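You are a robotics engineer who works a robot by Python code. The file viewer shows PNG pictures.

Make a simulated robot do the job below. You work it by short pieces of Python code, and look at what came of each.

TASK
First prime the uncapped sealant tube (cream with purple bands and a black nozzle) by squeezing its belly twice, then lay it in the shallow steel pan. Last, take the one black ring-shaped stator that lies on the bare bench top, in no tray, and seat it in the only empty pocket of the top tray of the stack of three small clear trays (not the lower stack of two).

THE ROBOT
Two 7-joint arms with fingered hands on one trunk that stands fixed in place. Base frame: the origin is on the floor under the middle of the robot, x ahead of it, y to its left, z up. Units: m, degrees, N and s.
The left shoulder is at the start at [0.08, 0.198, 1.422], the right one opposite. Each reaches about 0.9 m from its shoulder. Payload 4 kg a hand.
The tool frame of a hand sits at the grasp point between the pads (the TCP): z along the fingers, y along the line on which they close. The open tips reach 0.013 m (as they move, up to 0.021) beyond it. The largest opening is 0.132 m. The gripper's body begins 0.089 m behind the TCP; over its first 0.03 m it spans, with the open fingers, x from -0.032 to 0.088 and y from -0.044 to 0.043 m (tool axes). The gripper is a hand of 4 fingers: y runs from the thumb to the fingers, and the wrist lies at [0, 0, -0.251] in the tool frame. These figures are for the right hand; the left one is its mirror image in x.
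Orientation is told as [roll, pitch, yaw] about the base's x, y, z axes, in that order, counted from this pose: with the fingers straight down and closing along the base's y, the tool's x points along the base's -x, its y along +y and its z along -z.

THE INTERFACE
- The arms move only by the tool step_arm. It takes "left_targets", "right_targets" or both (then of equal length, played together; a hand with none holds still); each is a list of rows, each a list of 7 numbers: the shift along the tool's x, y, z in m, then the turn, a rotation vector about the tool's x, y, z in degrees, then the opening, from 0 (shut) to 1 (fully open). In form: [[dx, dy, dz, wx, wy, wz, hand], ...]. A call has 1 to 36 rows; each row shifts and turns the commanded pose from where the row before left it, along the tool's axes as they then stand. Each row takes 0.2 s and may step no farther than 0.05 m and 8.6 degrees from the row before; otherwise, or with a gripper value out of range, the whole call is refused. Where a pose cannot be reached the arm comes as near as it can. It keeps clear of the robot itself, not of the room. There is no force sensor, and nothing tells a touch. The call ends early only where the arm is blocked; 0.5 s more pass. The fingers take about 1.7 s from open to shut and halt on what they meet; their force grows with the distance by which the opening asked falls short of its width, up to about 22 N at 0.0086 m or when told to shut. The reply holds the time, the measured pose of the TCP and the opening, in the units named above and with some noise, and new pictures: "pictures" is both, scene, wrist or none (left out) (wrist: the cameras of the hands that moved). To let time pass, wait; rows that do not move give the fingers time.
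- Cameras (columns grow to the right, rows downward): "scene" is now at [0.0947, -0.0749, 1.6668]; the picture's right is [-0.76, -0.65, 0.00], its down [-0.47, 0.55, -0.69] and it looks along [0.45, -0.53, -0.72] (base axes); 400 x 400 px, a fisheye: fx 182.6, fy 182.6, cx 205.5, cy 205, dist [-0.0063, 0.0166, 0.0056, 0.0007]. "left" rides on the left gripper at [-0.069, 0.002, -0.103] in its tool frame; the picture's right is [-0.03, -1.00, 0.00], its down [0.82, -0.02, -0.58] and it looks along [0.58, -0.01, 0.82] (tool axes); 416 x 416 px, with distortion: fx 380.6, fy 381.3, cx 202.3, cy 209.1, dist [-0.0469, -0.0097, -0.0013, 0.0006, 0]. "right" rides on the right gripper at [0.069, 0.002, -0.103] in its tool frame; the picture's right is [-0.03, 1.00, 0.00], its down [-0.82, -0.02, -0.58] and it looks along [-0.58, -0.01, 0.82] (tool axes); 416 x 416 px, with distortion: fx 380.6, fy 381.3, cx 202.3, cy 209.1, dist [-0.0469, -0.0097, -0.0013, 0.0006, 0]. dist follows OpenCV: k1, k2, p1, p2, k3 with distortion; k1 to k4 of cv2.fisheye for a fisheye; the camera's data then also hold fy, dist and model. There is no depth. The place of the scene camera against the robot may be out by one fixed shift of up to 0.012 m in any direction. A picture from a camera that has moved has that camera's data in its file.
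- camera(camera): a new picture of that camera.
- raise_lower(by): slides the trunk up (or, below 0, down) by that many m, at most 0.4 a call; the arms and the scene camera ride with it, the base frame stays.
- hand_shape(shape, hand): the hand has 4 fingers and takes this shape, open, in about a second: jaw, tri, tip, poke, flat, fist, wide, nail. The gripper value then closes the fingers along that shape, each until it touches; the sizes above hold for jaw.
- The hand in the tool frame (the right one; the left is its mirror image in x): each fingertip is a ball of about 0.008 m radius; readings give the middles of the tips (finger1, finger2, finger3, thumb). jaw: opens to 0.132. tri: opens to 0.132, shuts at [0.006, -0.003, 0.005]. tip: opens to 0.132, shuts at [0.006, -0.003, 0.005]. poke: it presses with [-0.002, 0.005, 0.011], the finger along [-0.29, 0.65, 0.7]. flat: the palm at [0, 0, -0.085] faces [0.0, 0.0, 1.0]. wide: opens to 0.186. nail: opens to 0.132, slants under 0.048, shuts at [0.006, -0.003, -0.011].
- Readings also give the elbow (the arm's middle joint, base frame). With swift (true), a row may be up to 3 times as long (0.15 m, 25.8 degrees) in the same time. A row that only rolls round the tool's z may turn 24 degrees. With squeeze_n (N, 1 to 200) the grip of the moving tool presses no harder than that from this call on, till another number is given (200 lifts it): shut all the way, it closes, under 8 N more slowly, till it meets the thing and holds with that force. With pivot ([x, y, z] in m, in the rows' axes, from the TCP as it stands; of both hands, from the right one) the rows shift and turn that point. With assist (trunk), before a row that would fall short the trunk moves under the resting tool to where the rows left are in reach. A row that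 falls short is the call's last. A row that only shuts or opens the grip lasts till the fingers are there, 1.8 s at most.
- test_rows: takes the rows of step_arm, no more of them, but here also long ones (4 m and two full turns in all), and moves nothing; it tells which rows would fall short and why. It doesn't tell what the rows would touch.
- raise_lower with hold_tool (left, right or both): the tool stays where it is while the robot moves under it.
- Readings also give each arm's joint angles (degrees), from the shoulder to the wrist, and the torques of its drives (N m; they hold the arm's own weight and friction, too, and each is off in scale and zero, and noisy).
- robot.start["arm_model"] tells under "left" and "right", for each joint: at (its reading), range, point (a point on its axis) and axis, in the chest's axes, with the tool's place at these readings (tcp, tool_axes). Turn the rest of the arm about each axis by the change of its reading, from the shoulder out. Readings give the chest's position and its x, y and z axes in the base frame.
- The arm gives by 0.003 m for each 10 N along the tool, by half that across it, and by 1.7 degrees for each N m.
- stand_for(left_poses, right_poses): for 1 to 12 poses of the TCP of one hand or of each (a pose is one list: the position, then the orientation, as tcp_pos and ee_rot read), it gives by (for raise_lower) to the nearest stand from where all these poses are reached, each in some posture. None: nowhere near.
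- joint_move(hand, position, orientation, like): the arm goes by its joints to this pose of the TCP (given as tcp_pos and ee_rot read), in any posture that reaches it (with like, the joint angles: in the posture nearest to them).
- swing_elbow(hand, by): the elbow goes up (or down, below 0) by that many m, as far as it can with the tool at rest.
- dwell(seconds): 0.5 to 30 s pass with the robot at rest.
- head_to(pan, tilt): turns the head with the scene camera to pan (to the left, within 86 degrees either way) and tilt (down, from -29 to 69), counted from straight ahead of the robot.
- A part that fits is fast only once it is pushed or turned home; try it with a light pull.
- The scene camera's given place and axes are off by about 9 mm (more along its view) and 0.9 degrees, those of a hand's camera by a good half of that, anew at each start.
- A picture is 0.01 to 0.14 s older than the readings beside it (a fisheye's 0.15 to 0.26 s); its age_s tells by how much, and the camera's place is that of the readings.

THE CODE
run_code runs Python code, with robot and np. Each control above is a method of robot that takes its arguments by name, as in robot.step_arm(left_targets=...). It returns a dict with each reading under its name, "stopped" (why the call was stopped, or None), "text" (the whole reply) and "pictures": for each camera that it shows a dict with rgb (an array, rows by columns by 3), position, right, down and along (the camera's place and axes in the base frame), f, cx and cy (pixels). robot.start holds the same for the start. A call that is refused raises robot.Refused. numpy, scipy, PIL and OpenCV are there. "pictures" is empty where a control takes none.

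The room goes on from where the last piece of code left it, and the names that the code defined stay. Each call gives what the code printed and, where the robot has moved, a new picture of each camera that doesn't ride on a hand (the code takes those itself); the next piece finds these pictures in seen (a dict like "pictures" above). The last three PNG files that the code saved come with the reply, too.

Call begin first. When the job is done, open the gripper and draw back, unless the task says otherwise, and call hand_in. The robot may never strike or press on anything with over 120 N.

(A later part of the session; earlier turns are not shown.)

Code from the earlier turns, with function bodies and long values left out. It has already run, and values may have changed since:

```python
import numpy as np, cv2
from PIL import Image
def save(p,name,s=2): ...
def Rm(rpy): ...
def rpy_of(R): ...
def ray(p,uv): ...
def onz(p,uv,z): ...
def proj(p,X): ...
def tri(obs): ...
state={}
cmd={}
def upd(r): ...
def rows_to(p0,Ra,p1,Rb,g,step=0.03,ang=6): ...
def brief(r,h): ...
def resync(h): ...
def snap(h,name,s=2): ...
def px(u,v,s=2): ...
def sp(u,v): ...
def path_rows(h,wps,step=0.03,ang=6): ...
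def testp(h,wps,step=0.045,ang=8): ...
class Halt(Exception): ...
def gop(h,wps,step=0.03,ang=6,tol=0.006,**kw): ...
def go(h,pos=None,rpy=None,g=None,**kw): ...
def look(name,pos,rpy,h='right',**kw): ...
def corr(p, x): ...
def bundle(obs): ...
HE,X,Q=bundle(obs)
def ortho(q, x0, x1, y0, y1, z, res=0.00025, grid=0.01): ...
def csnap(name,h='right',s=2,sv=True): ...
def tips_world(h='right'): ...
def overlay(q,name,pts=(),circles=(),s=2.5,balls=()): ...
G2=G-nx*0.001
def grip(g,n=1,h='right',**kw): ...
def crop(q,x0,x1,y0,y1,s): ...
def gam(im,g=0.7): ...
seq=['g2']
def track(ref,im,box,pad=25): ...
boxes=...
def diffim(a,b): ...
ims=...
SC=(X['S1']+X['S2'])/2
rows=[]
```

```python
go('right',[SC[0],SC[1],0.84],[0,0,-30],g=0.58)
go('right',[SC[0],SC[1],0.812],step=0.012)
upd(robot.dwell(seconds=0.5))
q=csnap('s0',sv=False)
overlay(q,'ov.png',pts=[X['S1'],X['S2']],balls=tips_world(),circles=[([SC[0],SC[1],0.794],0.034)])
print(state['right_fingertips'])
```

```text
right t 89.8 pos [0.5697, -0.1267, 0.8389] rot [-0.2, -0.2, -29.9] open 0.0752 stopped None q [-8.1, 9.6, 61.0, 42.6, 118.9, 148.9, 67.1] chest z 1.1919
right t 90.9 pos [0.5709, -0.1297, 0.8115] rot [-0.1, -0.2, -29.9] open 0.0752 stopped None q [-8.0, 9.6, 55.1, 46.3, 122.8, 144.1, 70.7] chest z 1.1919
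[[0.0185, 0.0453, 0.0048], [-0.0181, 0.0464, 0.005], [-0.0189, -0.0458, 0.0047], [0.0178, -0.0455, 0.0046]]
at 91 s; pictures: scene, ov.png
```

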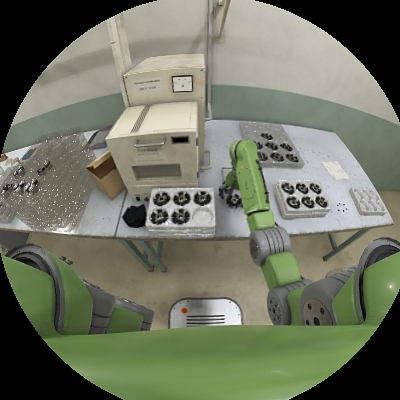

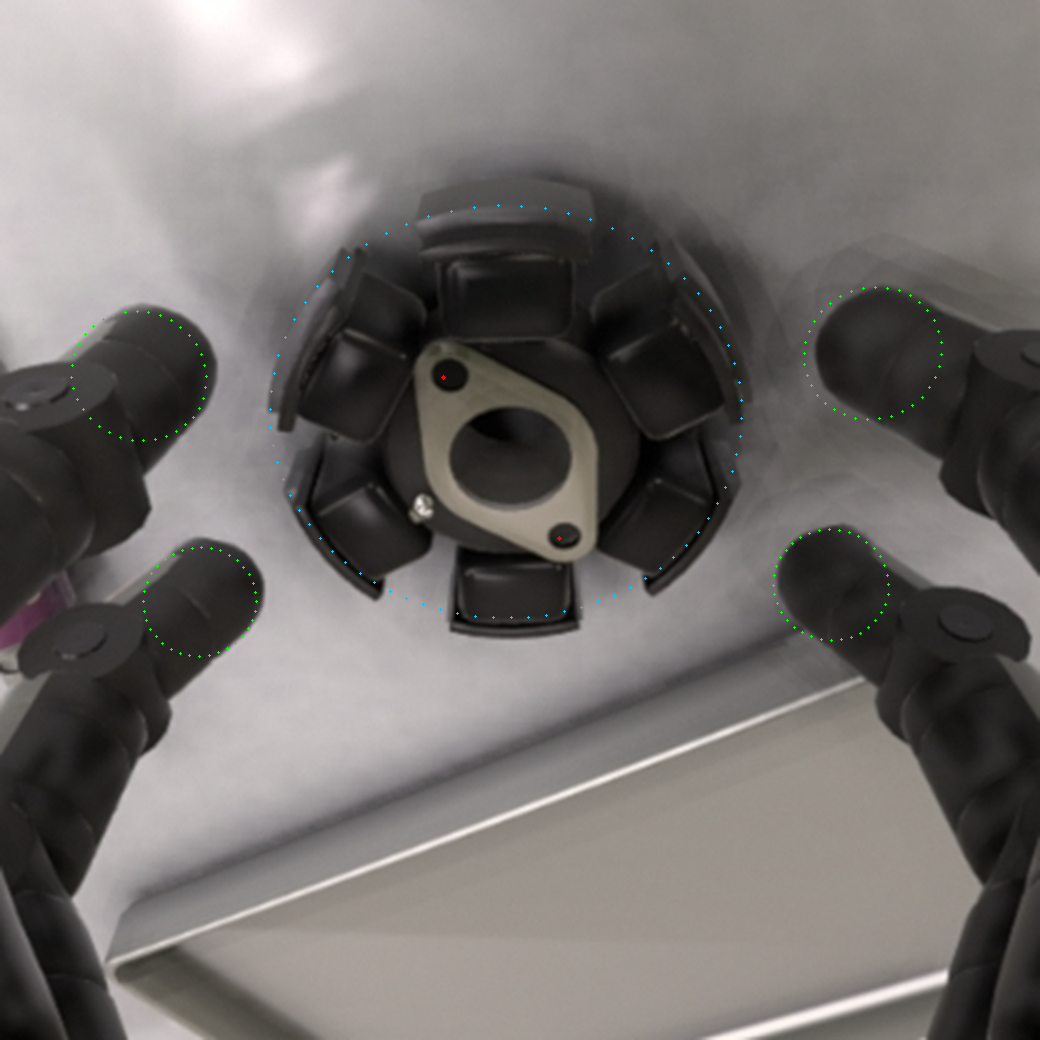

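```python
go('right',[SC[0],SC[1],0.796],step=0.008)
upd(robot.dwell(seconds=0.5)); print(state['right_tcp_pos'],state['right_joint torques'])
grip(0.0,4,squeeze_n=2); grip(0.0,4,squeeze_n=2); csnap('h1',sv=False)
grip(0.0,4,squeeze_n=200); grip(0.0,3); csnap('h2',sv=False)
sq=['h1','h2']
for f in (15,10,6,3,1):
    print(f,end=' '); grip(0.0,3,squeeze_n=f); csnap('k%d'%f,sv=False); sq.append('k%d'%f)
ims=[diffim(Q[a]['rgb'],Q[b]['rgb']) for a,b in zip(sq[:-1],sq[1:])]
Image.fromarray(np.vstack([np.hstack(ims[:3]),np.hstack(ims[3:])])).resize((1872,1248),Image.BICUBIC).save('ov.png')
save(Q['h2'],'h2.png')
```

```text
right t 92.5 pos [0.571, -0.1286, 0.7965] rot [-0.1, -0.2, -29.8] open 0.0752 stopped None q [-8.0, 9.8, 52.1, 47.9, 124.9, 141.4, 72.8] chest z 1.1919
[0.5709, -0.1288, 0.796] [-0.28, 12.61, 11.31, 6.55, -0.07, 0.02, -0.11]
t 94.5 open 0.0578 [0.5708, -0.1289, 0.7961] [[0.0181, 0.0372, 0.0046], [-0.0185, 0.0369, 0.0048], [-0.0178, -0.0369, 0.0048], [0.0183, -0.0366, 0.0051]] [-0.23, 12.83, 11.04, 6.28, 0.07, 0.07, -0.11] None
t 95.4 open 0.0578 [0.5708, -0.1289, 0.796] [[0.0181, 0.0372, 0.0046], [-0.0185, 0.0369, 0.0048], [-0.0178, -0.0369, 0.0048], [0.0183, -0.0366, 0.0051]] [-0.16, 12.85, 11.53, 6.47, 0.06, 0.02, -0.13] None
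t 96.9 open 0.0538 [0.5708, -0.1291, 0.7961] [[0.0181, 0.0361, 0.0056], [-0.0177, 0.035, 0.0042], [-0.0177, -0.0354, 0.0045], [0.0188, -0.0349, 0.0051]] [0.25, 13.24, 12.34, 6.2, -0.07, 0.09, -0.11] None
t 97.6 open 0.0538 [0.5708, -0.1291, 0.7962] [[0.0181, 0.0361, 0.0056], [-0.0177, 0.035, 0.0042], [-0.0177, -0.0354, 0.0045], [0.0188, -0.0349, 0.0051]] [-0.08, 13.53, 12.59, 6.3, 0.02, 0.05, -0.1] None
15 t 98.7 open 0.0546 [0.5708, -0.1291, 0.7962] [[0.0181, 0.0361, 0.0056], [-0.0177, 0.035, 0.0042], [-0.0182, -0.0361, 0.0051], [0.0188, -0.0349, 0.0051]] [0.08, 13.51, 12.29, 6.8, -0.01, 0.05, -0.08] None
10 t 99.7 open 0.0556 [0.5708, -0.1291, 0.7962] [[0.0181, 0.0361, 0.0056], [-0.0179, 0.0365, 0.0044], [-0.0182, -0.0361, 0.0051], [0.0187, -0.0351, 0.0042]] [0.06, 13.81, 12.33, 6.69, 0.0, 0.02, -0.11] None
6 t 100.8 open 0.0562 [0.5708, -0.1291, 0.7962] [[0.0184, 0.0352, 0.0049], [-0.0179, 0.0365, 0.0044], [-0.0182, -0.0361, 0.0051], [0.0181, -0.0362, 0.0043]] [0.32, 13.52, 12.27, 6.84, 0.0, 0.07, -0.18] None
3 t 101.9 open 0.057 [0.5708, -0.1291, 0.7964] [[0.0184, 0.0352, 0.0049], [-0.0185, 0.0369, 0.0053], [-0.0182, -0.0365, 0.0044], [0.0192, -0.0361, 0.0044]] [0.11, 13.55, 11.72, 6.85, 0.03, 0.02, -0.1] None
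1 t 103.0 open 0.0577 [0.5708, -0.1291, 0.7966] [[0.0192, 0.0367, 0.0062], [-0.0185, 0.0369, 0.0053], [-0.0185, -0.0368, 0.0056], [0.0189, -0.0378, 0.0061]] [0.21, 13.08, 12.2, 6.55, 0.01, 0.07, -0.13] None
at 103 s; pictures: scene, ov.png, h2.png
```

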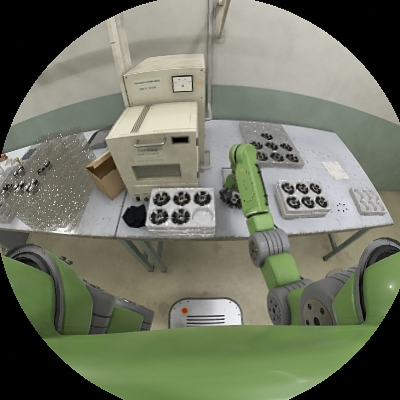

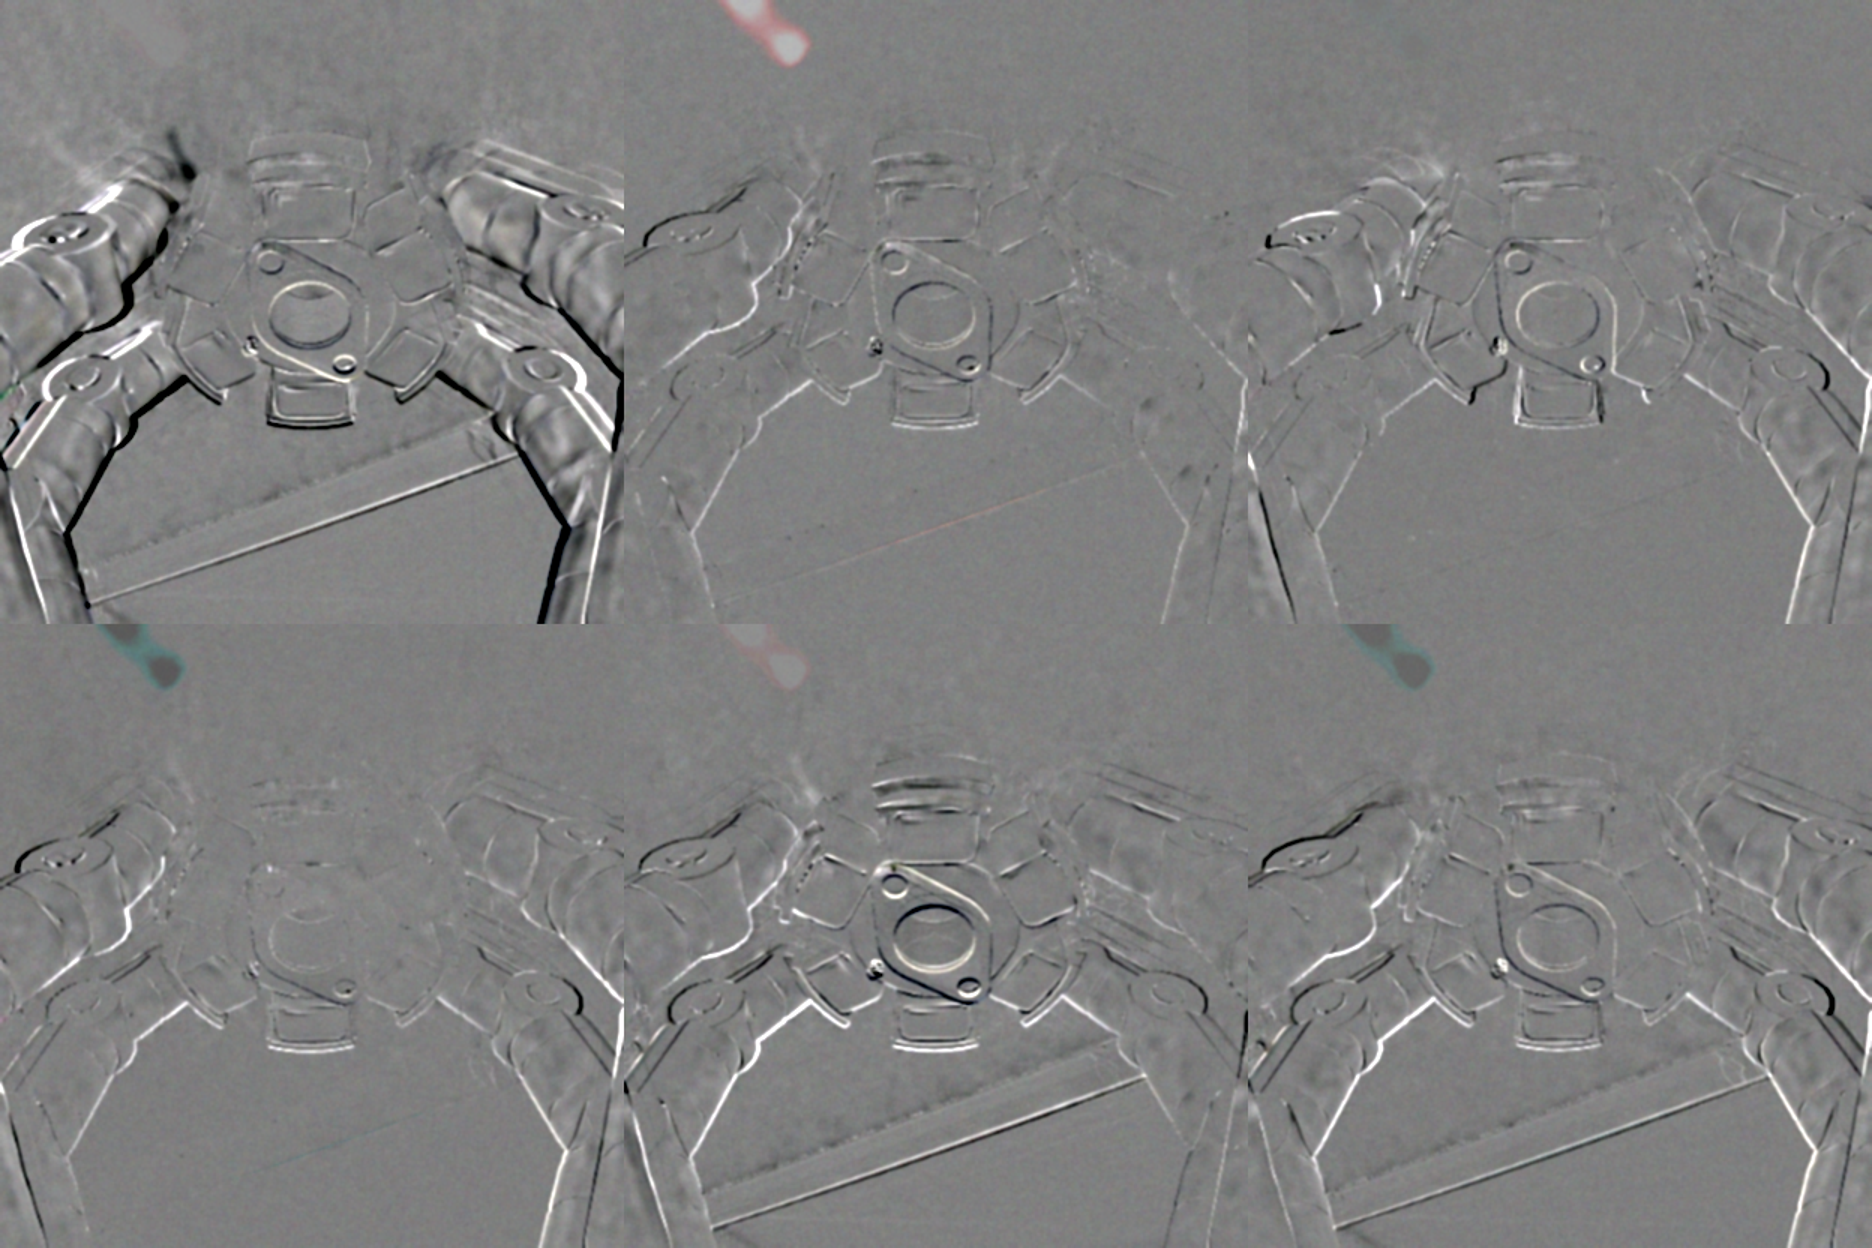

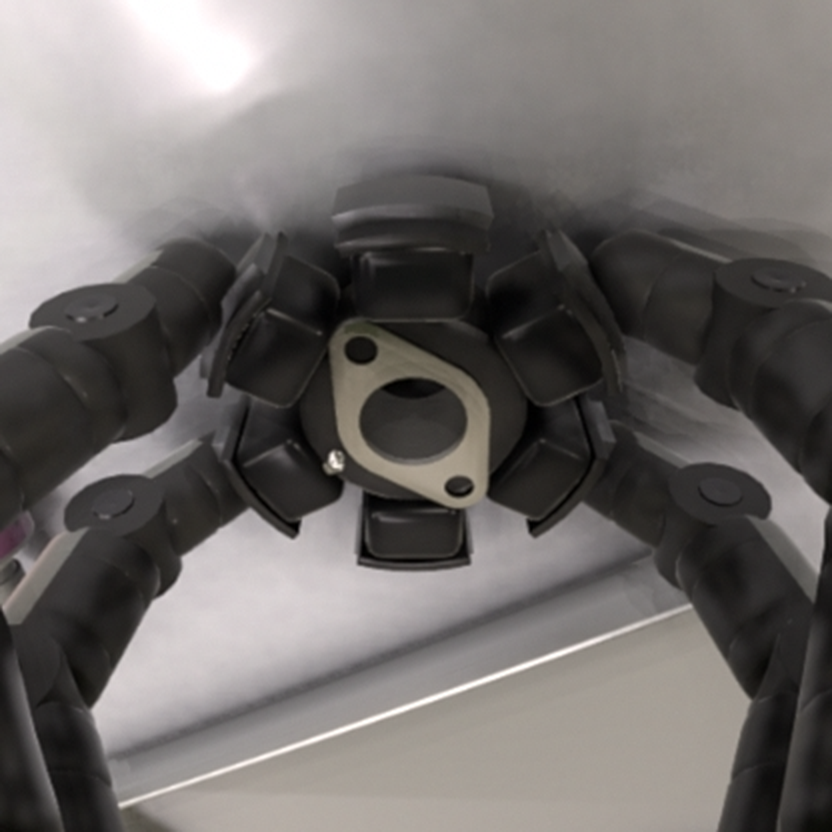

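```python
grip(0.58,2,squeeze_n=2)
go('right',[SC[0],SC[1],0.84],step=0.015)
go('right',[0.515,-0.209,0.83],[0,0,-20.0],g=0.32)
upd(robot.dwell(seconds=0.5))
q=csnap('t0',sv=False)
overlay(q,'ov.png',pts=[X['tip'],X['dot'],X['crimp']],balls=tips_world())
```

```text
t 104.3 open 0.0772 [0.5707, -0.129, 0.7969] [[0.0183, 0.0456, 0.006], [-0.0174, 0.0456, 0.006], [-0.0182, -0.0457, 0.0066], [0.0196, -0.0457, 0.0056]] [-0.38, 12.39, 11.37, 6.28, 0.05, 0.05, -0.1] None
right t 105.5 pos [0.5704, -0.1271, 0.8418] rot [-0.1, -0.2, -29.9] open 0.0772 stopped None q [-8.0, 9.5, 61.0, 42.8, 118.8, 149.0, 66.8] chest z 1.1935
right t 106.9 pos [0.5135, -0.2094, 0.8317] rot [-0.1, 0.0, -19.9] open 0.0405 stopped None q [1.6, -10.5, 77.3, 46.4, 118.9, 149.2, 47.3] chest z 1.1939
at 107 s; pictures: scene, ov.png
```

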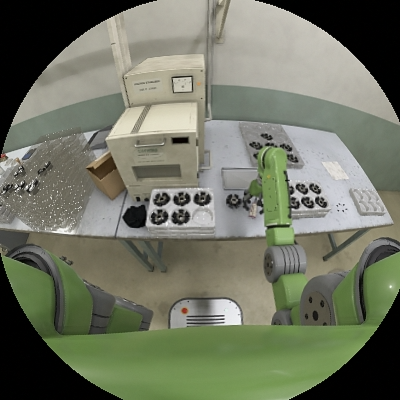

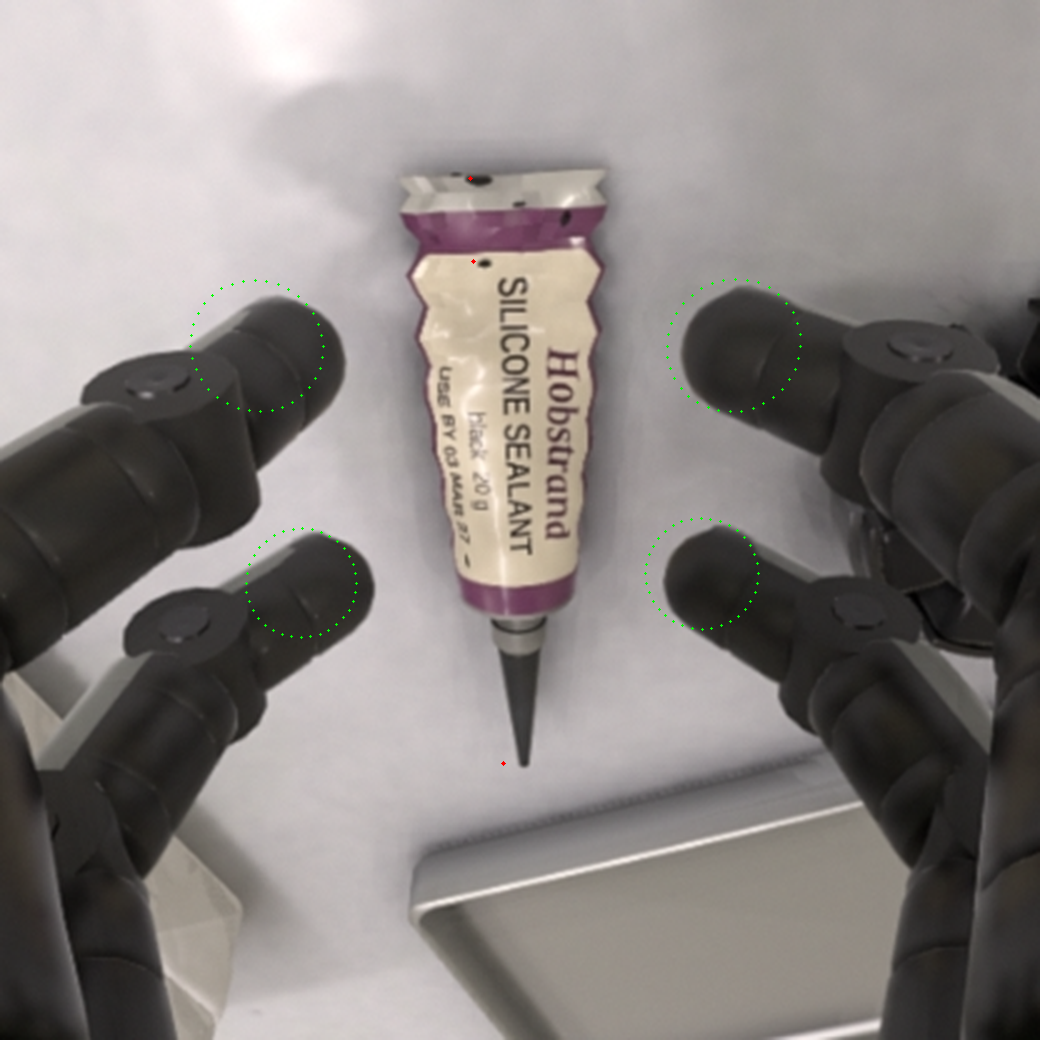

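```python
def tube_pose(q,cl,cr,tip,s=2.5):
    a=onz(q,px(*cl,s),0.783);b=onz(q,px(*cr,s),0.783);t=onz(q,px(*tip,s),0.7975);m=(a+b)/2
    d=t-m;d[2]=0;L=np.linalg.norm(d);d/=L
    print('crimp',m.round(4),'tip',t.round(4),'L',round(L,4),'yaw',np.degrees(np.arctan2(d[1],d[0])).round(1))
    m[2]=0
    return m-d*0.002,d
O,ax=tube_pose(q,(402,178),(606,170),(524,766)); nx=np.array([-ax[1],ax[0],0]); yaw=np.degrees(np.arctan2(ax[1],ax[0]))
T=O+ax*0.027-nx*0.0008
go('right',[T[0],T[1],0.83],[0,0,yaw],g=0.02,squeeze_n=2)
grip(0.02,4)
pr=[]
for z in np.arange(0.818,0.8035,-0.001):
    rows,c=path_rows('right',[([T[0],T[1],z],[0,0,yaw])]); robot.step_arm(right_targets=rows); cmd['right']=c
    tq=[]
    for i in range(2):
        r=upd(robot.dwell(seconds=0.5)); tq.append(r['right_joint torques'])
    n='p%d'%round(z*1000); csnap(n,sv=False); pr.append(n)
    tq=np.mean(tq,0)
    print(round(z,4),r['right_tcp_pos'],r['right_ee_rot'],tq.round(2),[t[2] for t in r['right_fingertips']])
    if len(pr)==1: tq0=tq
    if (tq0[1:4]-tq[1:4]).sum()>4.5: break
Image.fromarray(np.hstack([Q[pr[0]]['rgb'],Q[pr[-1]]['rgb']])).resize((1664,832),Image.LANCZOS).save('ov.png')
```

```text
crimp [ 0.4876 -0.1983  0.783 ] tip [ 0.6014 -0.2391  0.7975] L 0.1209 yaw -19.7
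right t 108.1 pos [0.5091, -0.208, 0.8309] rot [-0.1, 0.1, -19.9] open 0.027 stopped None q [1.5, -11.9, 77.9, 47.2, 118.7, 149.4, 47.3] chest z 1.1944
t 109.2 open 0.0027 [0.5095, -0.2081, 0.831] [[0.0187, 0.0091, 0.0046], [-0.0179, 0.0093, 0.0046], [-0.0185, -0.0096, 0.005], [0.0189, -0.0091, 0.0048]] [0.16, 9.73, 11.81, 6.06, -0.01, 0.01, -0.07] None
0.818 [0.51, -0.2069, 0.8188] [-0.1, 0.1, -19.9] [-0.11  9.69 11.34  6.22  0.    0.05 -0.12] [0.0046, 0.0046, 0.005, 0.0048]
0.817 [0.5097, -0.2083, 0.8178] [-0.1, 0.1, -19.9] [-0.08  9.52 11.36  6.04  0.    0.03 -0.11] [0.0046, 0.0046, 0.005, 0.0048]
0.816 [0.509, -0.2075, 0.8171] [-0.1, 0.1, -19.9] [-0.16  9.85 11.29  6.02 -0.    0.02 -0.1 ] [0.0046, 0.0046, 0.005, 0.0048]
0.815 [0.5093, -0.2075, 0.815] [-0.1, 0.1, -19.9] [-1.000e-01  9.570e+00  1.146e+01  6.010e+00  1.000e-02  2.000e-02
 -1.000e-01] [0.0046, 0.0046, 0.005, 0.0048]
0.814 [0.5098, -0.2074, 0.8151] [-0.1, 0.1, -19.9] [ 0.02  9.79 11.3   5.9   0.02  0.02 -0.12] [0.0046, 0.0046, 0.005, 0.0048]
0.813 [0.5091, -0.2064, 0.8135] [-0.1, 0.1, -19.9] [ 0.32  9.76 11.24  6.19 -0.02  0.03 -0.09] [0.0046, 0.0046, 0.005, 0.0048]
0.812 [0.5106, -0.2072, 0.8125] [-0.1, 0.1, -19.9] [ 0.03  9.76 11.52  5.96  0.02  0.08 -0.13] [0.0046, 0.0046, 0.005, 0.0048]
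0.811 [0.5098, -0.2069, 0.8119] [-0.1, 0.1, -19.9] [ 0.06  9.44 11.48  6.02 -0.05  0.06 -0.1 ] [0.0046, 0.0046, 0.005, 0.0048]
0.81 [0.5101, -0.2085, 0.8105] [-0.1, 0.1, -19.9] [ 1.800e-01  9.850e+00  1.154e+01  6.260e+00  1.000e-02  4.000e-02
 -1.200e-01] [0.0046, 0.0046, 0.005, 0.0048]
0.809 [0.5108, -0.2071, 0.8105] [-0.1, 0.1, -19.9] [-0.11  9.52 11.44  6.13 -0.02  0.03 -0.08] [0.0046, 0.0046, 0.005, 0.0048]
0.808 [0.5108, -0.2071, 0.8105] [-0.1, 0.1, -19.9] [-1.100e-01  9.880e+00  1.136e+01  6.050e+00  1.000e-02  6.000e-02
 -1.000e-01] [0.0046, 0.0046, 0.005, 0.0048]
0.807 [0.5102, -0.2076, 0.8073] [-0.1, 0.1, -19.9] [-0.04  9.52 11.31  6.02 -0.02  0.03 -0.08] [0.0046, 0.0046, 0.005, 0.0048]
0.806 [0.51, -0.208, 0.8068] [-0.1, 0.1, -19.9] [ 0.14  9.64 11.54  5.96 -0.02  0.08 -0.13] [0.0046, 0.0046, 0.005, 0.0048]
0.805 [0.5102, -0.2068, 0.8063] [-0.1, 0.1, -19.9] [ 3.200e-01  9.480e+00  1.113e+01  6.070e+00 -1.000e-02  6.000e-02
 -1.000e-01] [0.0046, 0.0046, 0.005, 0.0048]
0.804 [0.5105, -0.2076, 0.8057] [-0.1, -0.1, -19.9] [ 3.100e-01  8.700e+00  1.011e+01  5.210e+00 -1.000e-01 -1.000e-02
 -9.000e-02] [0.0046, 0.005, 0.005, 0.0048]
at 132 s; pictures: scene, ov.png
```

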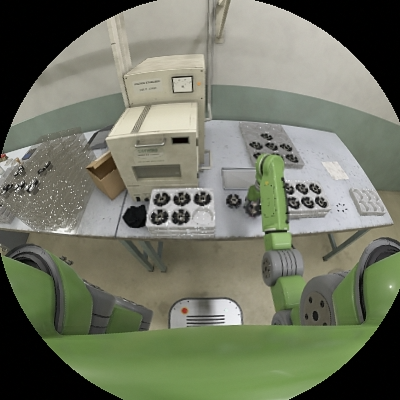

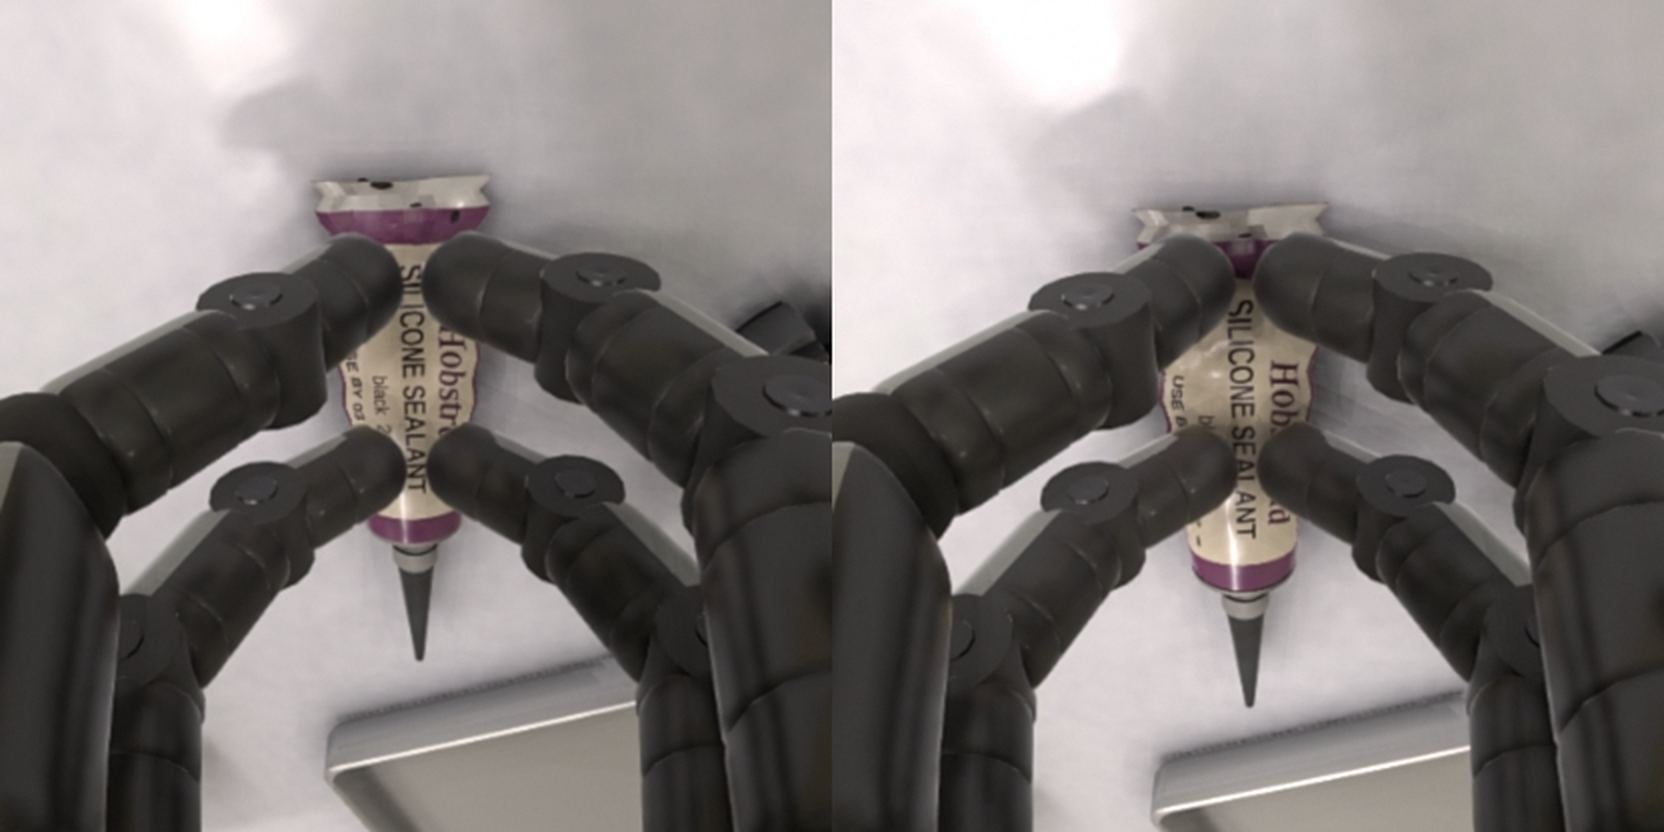

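```python
np.set_printoptions(suppress=True,linewidth=200)
for z in (0.803,):
    rows,c=path_rows('right',[([T[0],T[1],z],[0,0,yaw])]); robot.step_arm(right_targets=rows); cmd['right']=c
    tq=[]
    for i in range(2):
        r=upd(robot.dwell(seconds=0.5)); tq.append(r['right_joint torques'])
    n='p%d'%round(z*1000); csnap(n,sv=False); pr.append(n)
    print(round(z,4),r['right_tcp_pos'],r['right_ee_rot'],np.mean(tq,0).round(2),r['right_fingertips'])
go('right',[T[0],T[1],0.825],step=0.01)
sq=['p807','p806','p805','p804','p803']
ims=[diffim(Q[a]['rgb'],Q[b]['rgb']) for a,b in zip(sq[:-1],sq[1:])]
Image.fromarray(np.hstack([np.array(Image.fromarray(i[90:416,130:290]).resize((480,978),Image.BICUBIC)) for i in ims])).save('ov.png')
bx=dict(crimp=(160,245,100,120),text=(198,218,150,200),text2=(198,218,245,272),noz=(190,228,285,356),pan=(160,300,350,402),FL=(105,190,212,262),FR=(222,300,210,258))
for n in sq: print(n,{k:track(Q['p807']['rgb'],Q[n]['rgb'],b,pad=12)[:2] for k,b in bx.items()})
```

```text
0.803 [0.5112, -0.2065, 0.8046] [0.0, 0.0, -20.0] [-0.05  8.36  9.99  5.03  0.06  0.01 -0.08] [[0.0187, 0.0091, 0.0046], [-0.0178, 0.0092, 0.005], [-0.0185, -0.0096, 0.005], [0.0189, -0.0091, 0.0048]]
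right t 135.1 pos [0.5109, -0.2071, 0.8242] rot [0.1, 0.1, -20.1] open 0.0025 stopped None q [1.4, -11.1, 75.8, 48.3, 119.3, 148.7, 47.9] chest z 1.1944
p807 {'crimp': (0.0, 0.0), 'text': (0.0, 0.0), 'text2': (0.0, 0.0), 'noz': (0.0, 0.0), 'pan': (0.0, 0.0), 'FL': (0.0, 0.0), 'FR': (0.0, 0.0)}
p806 {'crimp': (1.0, 0.5), 'text': (1.0, 0.75), 'text2': (1.0, 0.75), 'noz': (1.0, 1.0), 'pan': (0.25, 1.0), 'FL': (0.0, 0.0), 'FR': (0.5, 0.25)}
p805 {'crimp': (0.0, 3.0), 'text': (0.0, 3.75), 'text2': (-0.25, 4.0), 'noz': (-0.25, 4.0), 'pan': (-0.25, 3.5), 'FL': (0.0, 0.0), 'FR': (0.0, 0.0)}
p804 {'crimp': (-0.25, 3.75), 'text': (0.0, 4.5), 'text2': (0.0, 4.5), 'noz': (0.0, 5.25), 'pan': (-0.75, 3.5), 'FL': (-0.25, 0.0), 'FR': (-0.5, 0.0)}
p803 {'crimp': (1.5, 4.75), 'text': (1.75, 5.0), 'text2': (1.75, 5.0), 'noz': (1.5, 5.75), 'pan': (0.0, 3.75), 'FL': (1.25, -0.25), 'FR': (-2.0, 0.25)}
at 135 s; pictures: scene, ov.png
```

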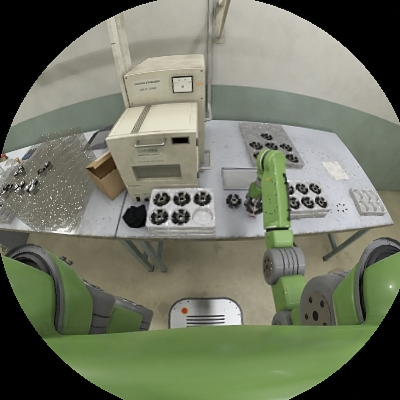

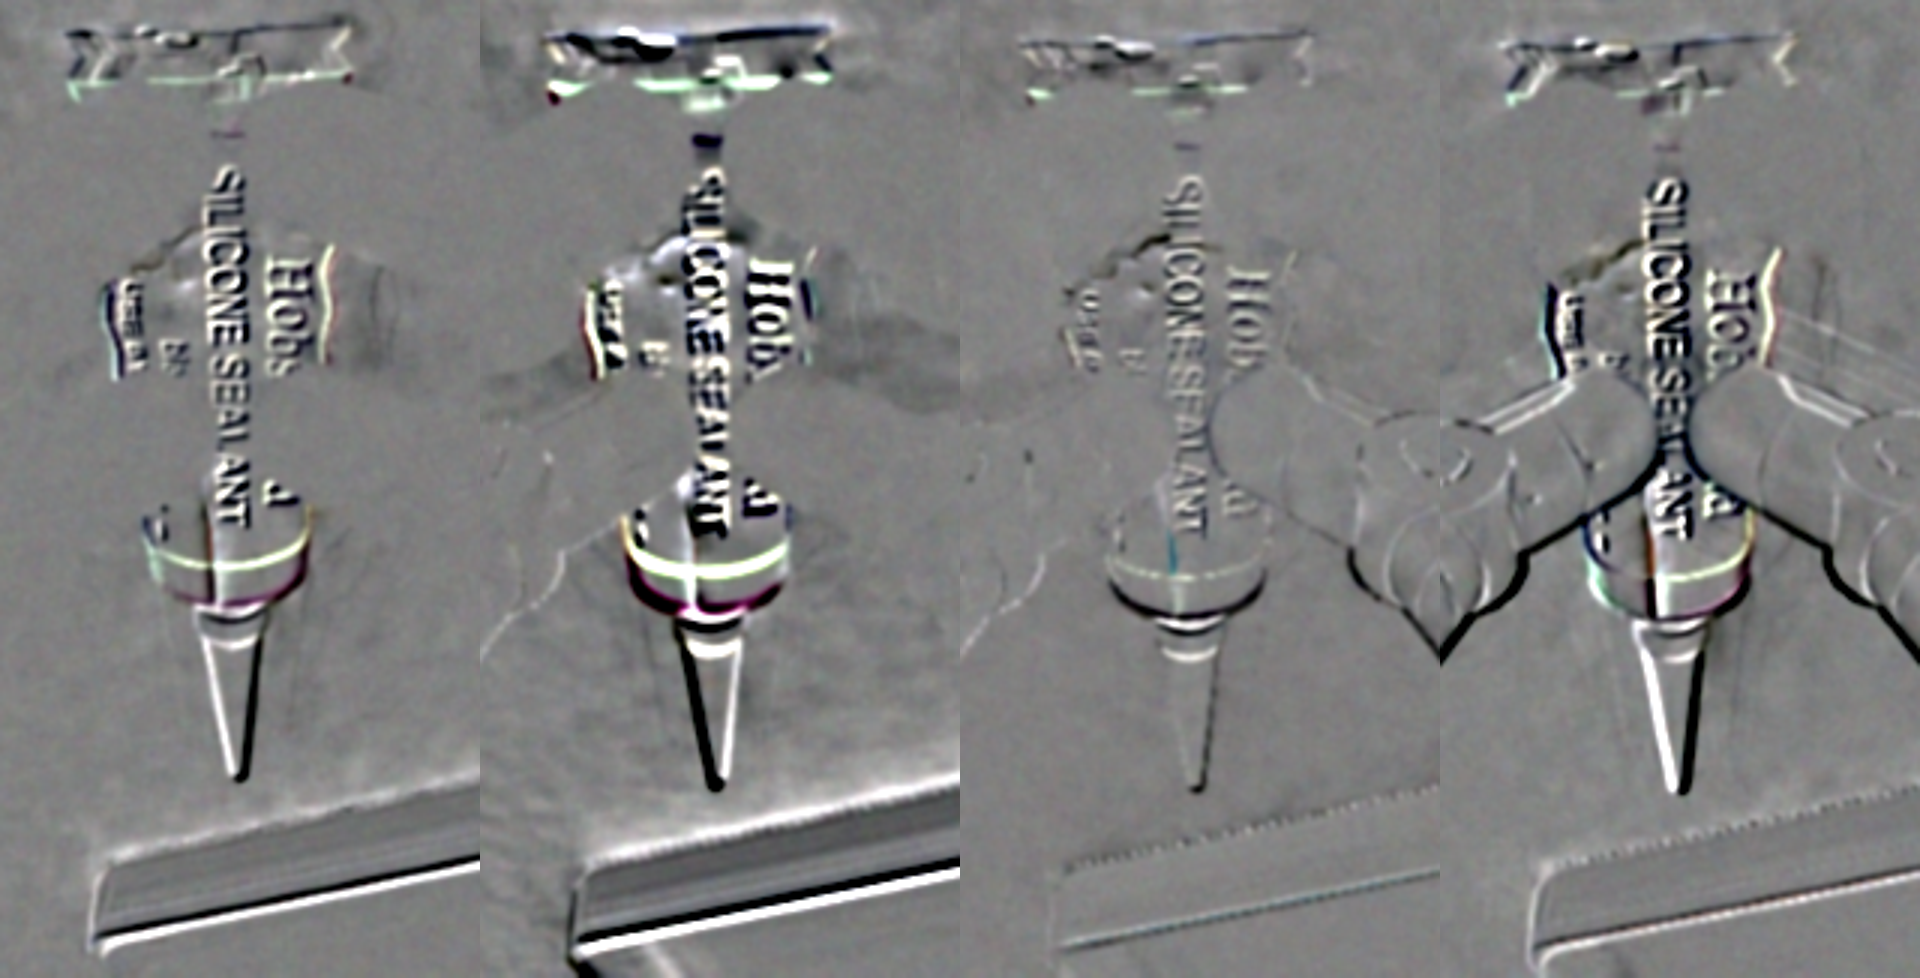

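```python
T=O+ax*0.053-nx*0.0005
go('right',[T[0],T[1],0.82],[0,0,yaw],g=0.31)
upd(robot.dwell(seconds=0.6))
go('right',[T[0],T[1],0.80],step=0.01)
upd(robot.dwell(seconds=0.5)); print(state['right_tcp_pos'],state['right_opening'])
q=csnap('t1',sv=False)
overlay(q,'ov.png',pts=[O+ax*s_+np.array([0,0,0.7835+0.11*s_]) for s_ in (0.002,0.035,0.071,0.122)],balls=tips_world())
```

```text
right t 135.8 pos [0.5367, -0.2148, 0.8205] rot [-0.1, 0.3, -19.9] open 0.0375 stopped None q [2.3, -3.6, 70.0, 45.3, 121.4, 146.2, 48.9] chest z 1.1951
right t 137.1 pos [0.5345, -0.2156, 0.8] rot [0.0, 0.1, -19.5] open 0.0403 stopped None q [2.4, -3.5, 65.7, 48.1, 124.2, 142.5, 51.3] chest z 1.1947
[0.5345, -0.2156, 0.8001] 0.0403
at 138 s; pictures: scene, ov.png
```

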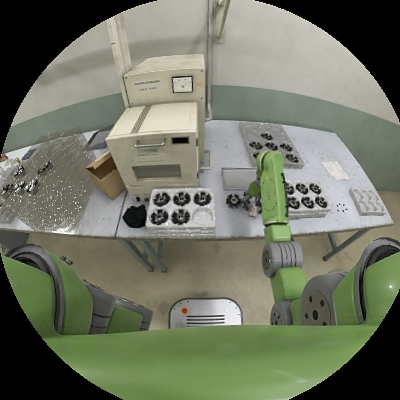

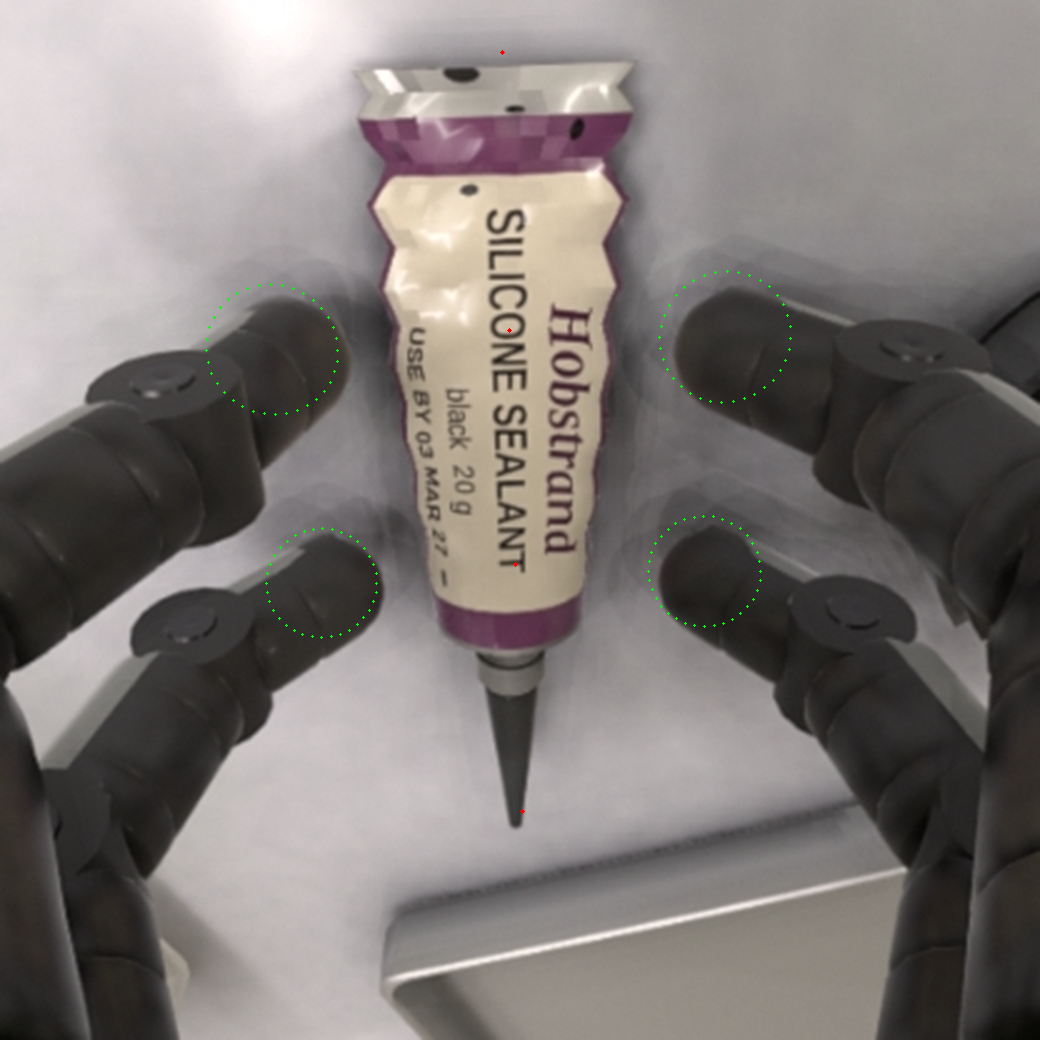

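```python
T=T+ax*0.0015-nx*0.0012
def settle_z(T,zt,n=5,tol=0.0004):
    zc=zt+0.001
    for i in range(n):
        rows,c=path_rows('right',[([T[0],T[1],zc],cmd['right'][1])]); robot.step_arm(right_targets=rows); cmd['right']=c
        r=upd(robot.dwell(seconds=0.5)); z=r['right_tcp_pos'][2]
        print(round(zc,4),r['right_tcp_pos'],r['right_joint torques'])
        if z-zt<tol: break
        zc-=0.0008
settle_z(T,0.7940)
grip(0.0,4,squeeze_n=2); grip(0.0,4)
a=csnap('m1',sv=False); save(a,'ov.png',2.5)
```

```text
0.795 [0.5354, -0.2167, 0.7951] [-0.28, 10.72, 11.38, 6.3, -0.05, 0.06, -0.19]
0.7942 [0.5353, -0.217, 0.795] [0.28, 10.51, 11.04, 5.64, -0.11, -0.03, -0.09]
0.7934 [0.5353, -0.2163, 0.7946] [-0.77, 9.5, 9.82, 5.47, 0.02, 0.04, -0.07]
0.7926 [0.5352, -0.2165, 0.7947] [0.25, 9.5, 9.78, 5.29, -0.02, 0.01, -0.05]
0.7918 [0.5353, -0.2163, 0.795] [0.34, 8.61, 9.0, 4.18, -0.2, -0.17, -0.14]
t 143.5 open 0.0239 [0.5368, -0.2186, 0.7944] [[0.0185, 0.0229, 0.0046], [-0.018, 0.0192, 0.0048], [-0.0181, -0.0177, 0.0056], [0.0191, -0.0207, 0.0053]] [-0.74, 8.52, 9.25, 5.13, 0.34, 0.16, -0.08] None
t 144.4 open 0.0245 [0.5369, -0.2185, 0.7942] [[0.0185, 0.0223, 0.0049], [-0.018, 0.0192, 0.0048], [-0.0181, -0.0177, 0.0056], [0.0194, -0.0201, 0.0046]] [-0.66, 8.81, 9.18, 4.77, 0.26, 0.24, -0.11] None
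at 144 s; pictures: scene, ov.png
```

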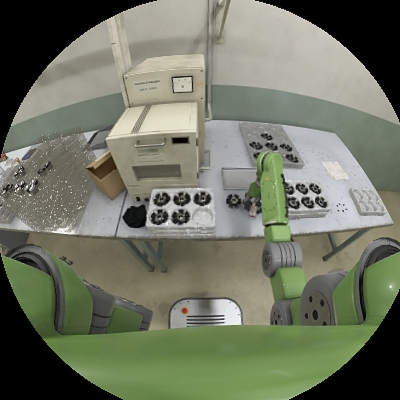

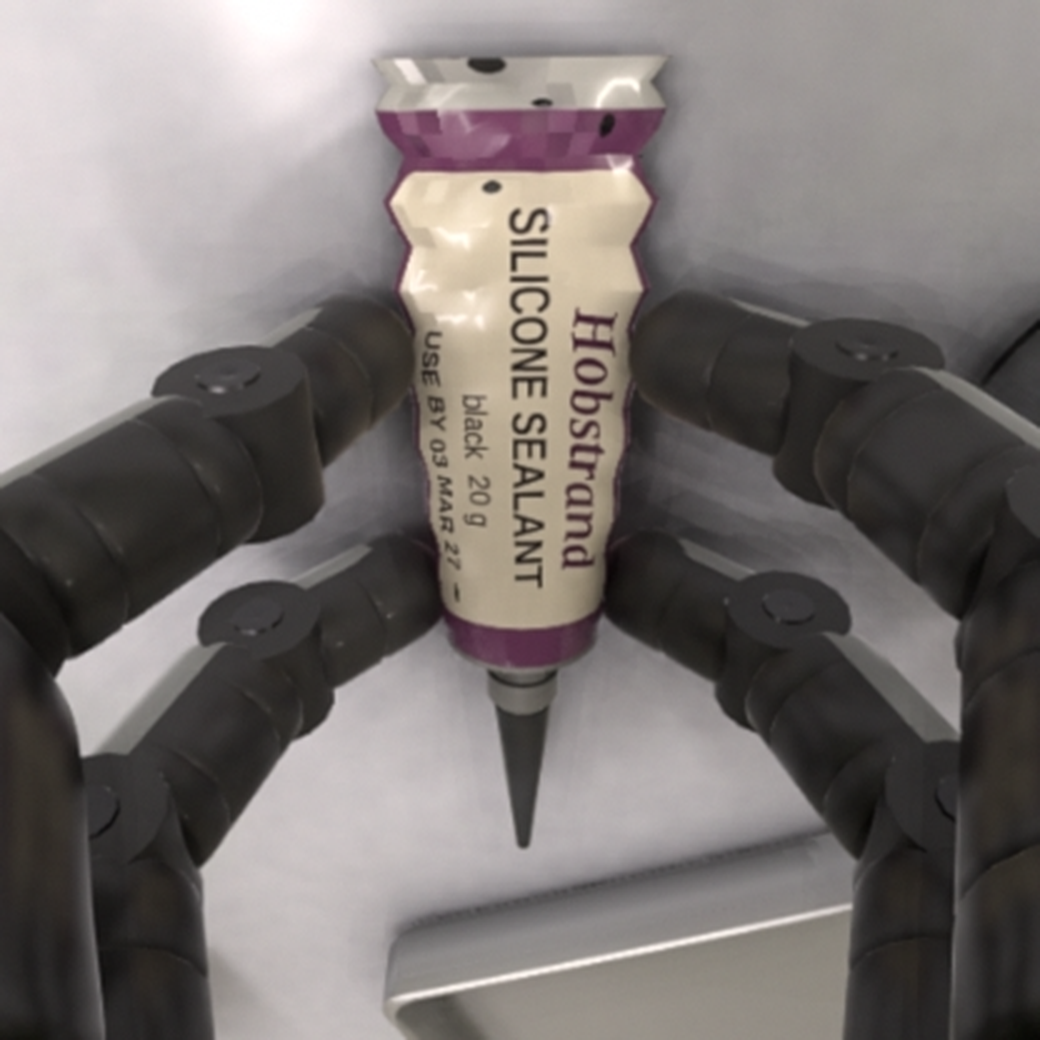

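```python
go('right',[T[0],T[1],0.7937]); grip(0.0,3)
csnap('m2',sv=False); sq=['m2']
for f in (6,10,15,200):
    print(f,end=' '); grip(0.0,4,squeeze_n=f); csnap('u%d'%f,sv=False); sq.append('u%d'%f)
grip(0.0,4)
bx=dict(text1=(200,225,80,140),text2=(198,222,170,240),crimp=(170,250,26,70),noz=(190,230,270,345),RL=(62,128,135,195),RR=(308,380,124,190),FL=(78,160,220,275),FR=(262,342,215,270))
for n in sq: print(n,{k:track(Q['m2']['rgb'],Q[n]['rgb'],b,pad=20)[:2] for k,b in bx.items()})
Image.fromarray(np.hstack([gam(crop(Q[n],120,295,10,360,3)) for n in ('m2','u10','u200')])).save('ov.png')
```

```text
right t 144.9 pos [0.5368, -0.2182, 0.7943] rot [-0.1, 0.0, -19.6] open 0.0243 stopped None q [2.6, -3.0, 64.3, 48.4, 125.0, 141.4, 52.0] chest z 1.1942
t 145.6 open 0.0243 [0.536, -0.2166, 0.7962] [[0.0185, 0.0223, 0.0049], [-0.018, 0.0192, 0.0048], [-0.0181, -0.0177, 0.0056], [0.0194, -0.0201, 0.0046]] [-0.07, 10.04, 10.85, 5.75, 0.13, 0.16, -0.08] None
6 t 146.5 open 0.0232 [0.5359, -0.2163, 0.7961] [[0.0183, 0.0205, 0.0039], [-0.0182, 0.0182, 0.0051], [-0.0178, -0.0164, 0.0055], [0.0187, -0.0191, 0.0053]] [0.01, 10.26, 11.14, 6.34, -0.03, -0.04, -0.1] None
10 t 147.4 open 0.0231 [0.5359, -0.2164, 0.7964] [[0.0187, 0.0195, 0.0036], [-0.0182, 0.0182, 0.0051], [-0.0178, -0.0164, 0.0055], [0.0187, -0.018, 0.0046]] [-0.22, 9.96, 10.66, 5.56, 0.03, 0.0, -0.18] None
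15 t 148.3 open 0.0216 [0.5358, -0.2164, 0.7965] [[0.0187, 0.0136, 0.0026], [-0.0183, 0.0171, 0.0053], [-0.0185, -0.0161, 0.0048], [0.0194, -0.0119, 0.0021]] [-0.29, 10.36, 10.29, 5.13, -0.05, -0.11, -0.08] None
200 t 149.2 open 0.0212 [0.5359, -0.2163, 0.7966] [[0.0187, 0.0136, 0.0026], [-0.0178, 0.018, 0.0034], [-0.0185, -0.0161, 0.0048], [0.0194, -0.0119, 0.0021]] [0.1, 9.7, 10.26, 5.5, -0.07, -0.04, -0.12] None
t 150.1 open 0.0212 [0.5359, -0.2163, 0.7966] [[0.0187, 0.0136, 0.0026], [-0.0178, 0.018, 0.0034], [-0.0185, -0.0161, 0.0048], [0.0194, -0.0119, 0.0021]] [-0.2, 9.55, 10.39, 5.46, -0.03, -0.12, -0.13] None
m2 {'text1': (0.0, 0.0), 'text2': (0.0, 0.0), 'crimp': (0.0, 0.0), 'noz': (0.0, 0.0), 'RL': (0.0, 0.0), 'RR': (0.0, 0.0), 'FL': (0.0, 0.0), 'FR': (0.0, 0.0)}
u6 {'text1': (-0.5, 0.0), 'text2': (0.0, 0.0), 'crimp': (-0.75, 0.0), 'noz': (0.25, 0.25), 'RL': (2.0, 0.25), 'RR': (-3.25, 0.0), 'FL': (2.0, 0.0), 'FR': (-1.75, 0.0)}
u10 {'text1': (0.0, -0.5), 'text2': (0.0, -0.25), 'crimp': (-0.25, -0.25), 'noz': (0.25, 0.5), 'RL': (4.75, 0.5), 'RR': (-4.5, 0.25), 'FL': (3.25, 0.0), 'FR': (-2.75, 0.0)}
u15 {'text1': (-3.75, -0.75), 'text2': (-1.5, -0.25), 'crimp': (-5.75, -0.75), 'noz': (1.75, 1.75), 'RL': (18.5, 1.75), 'RR': (-20.0, 1.0), 'FL': (3.75, 0.75), 'FR': (-4.0, 0.25)}
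u200 {'text1': (-4.25, -0.75), 'text2': (-2.0, 0.0), 'crimp': (-6.25, -0.75), 'noz': (0.75, 2.5), 'RL': (20.0, 2.25), 'RR': (-20.0, 1.0), 'FL': (3.75, 0.75), 'FR': (-5.5, 0.25)}
at 150 s; pictures: scene, ov.png
```

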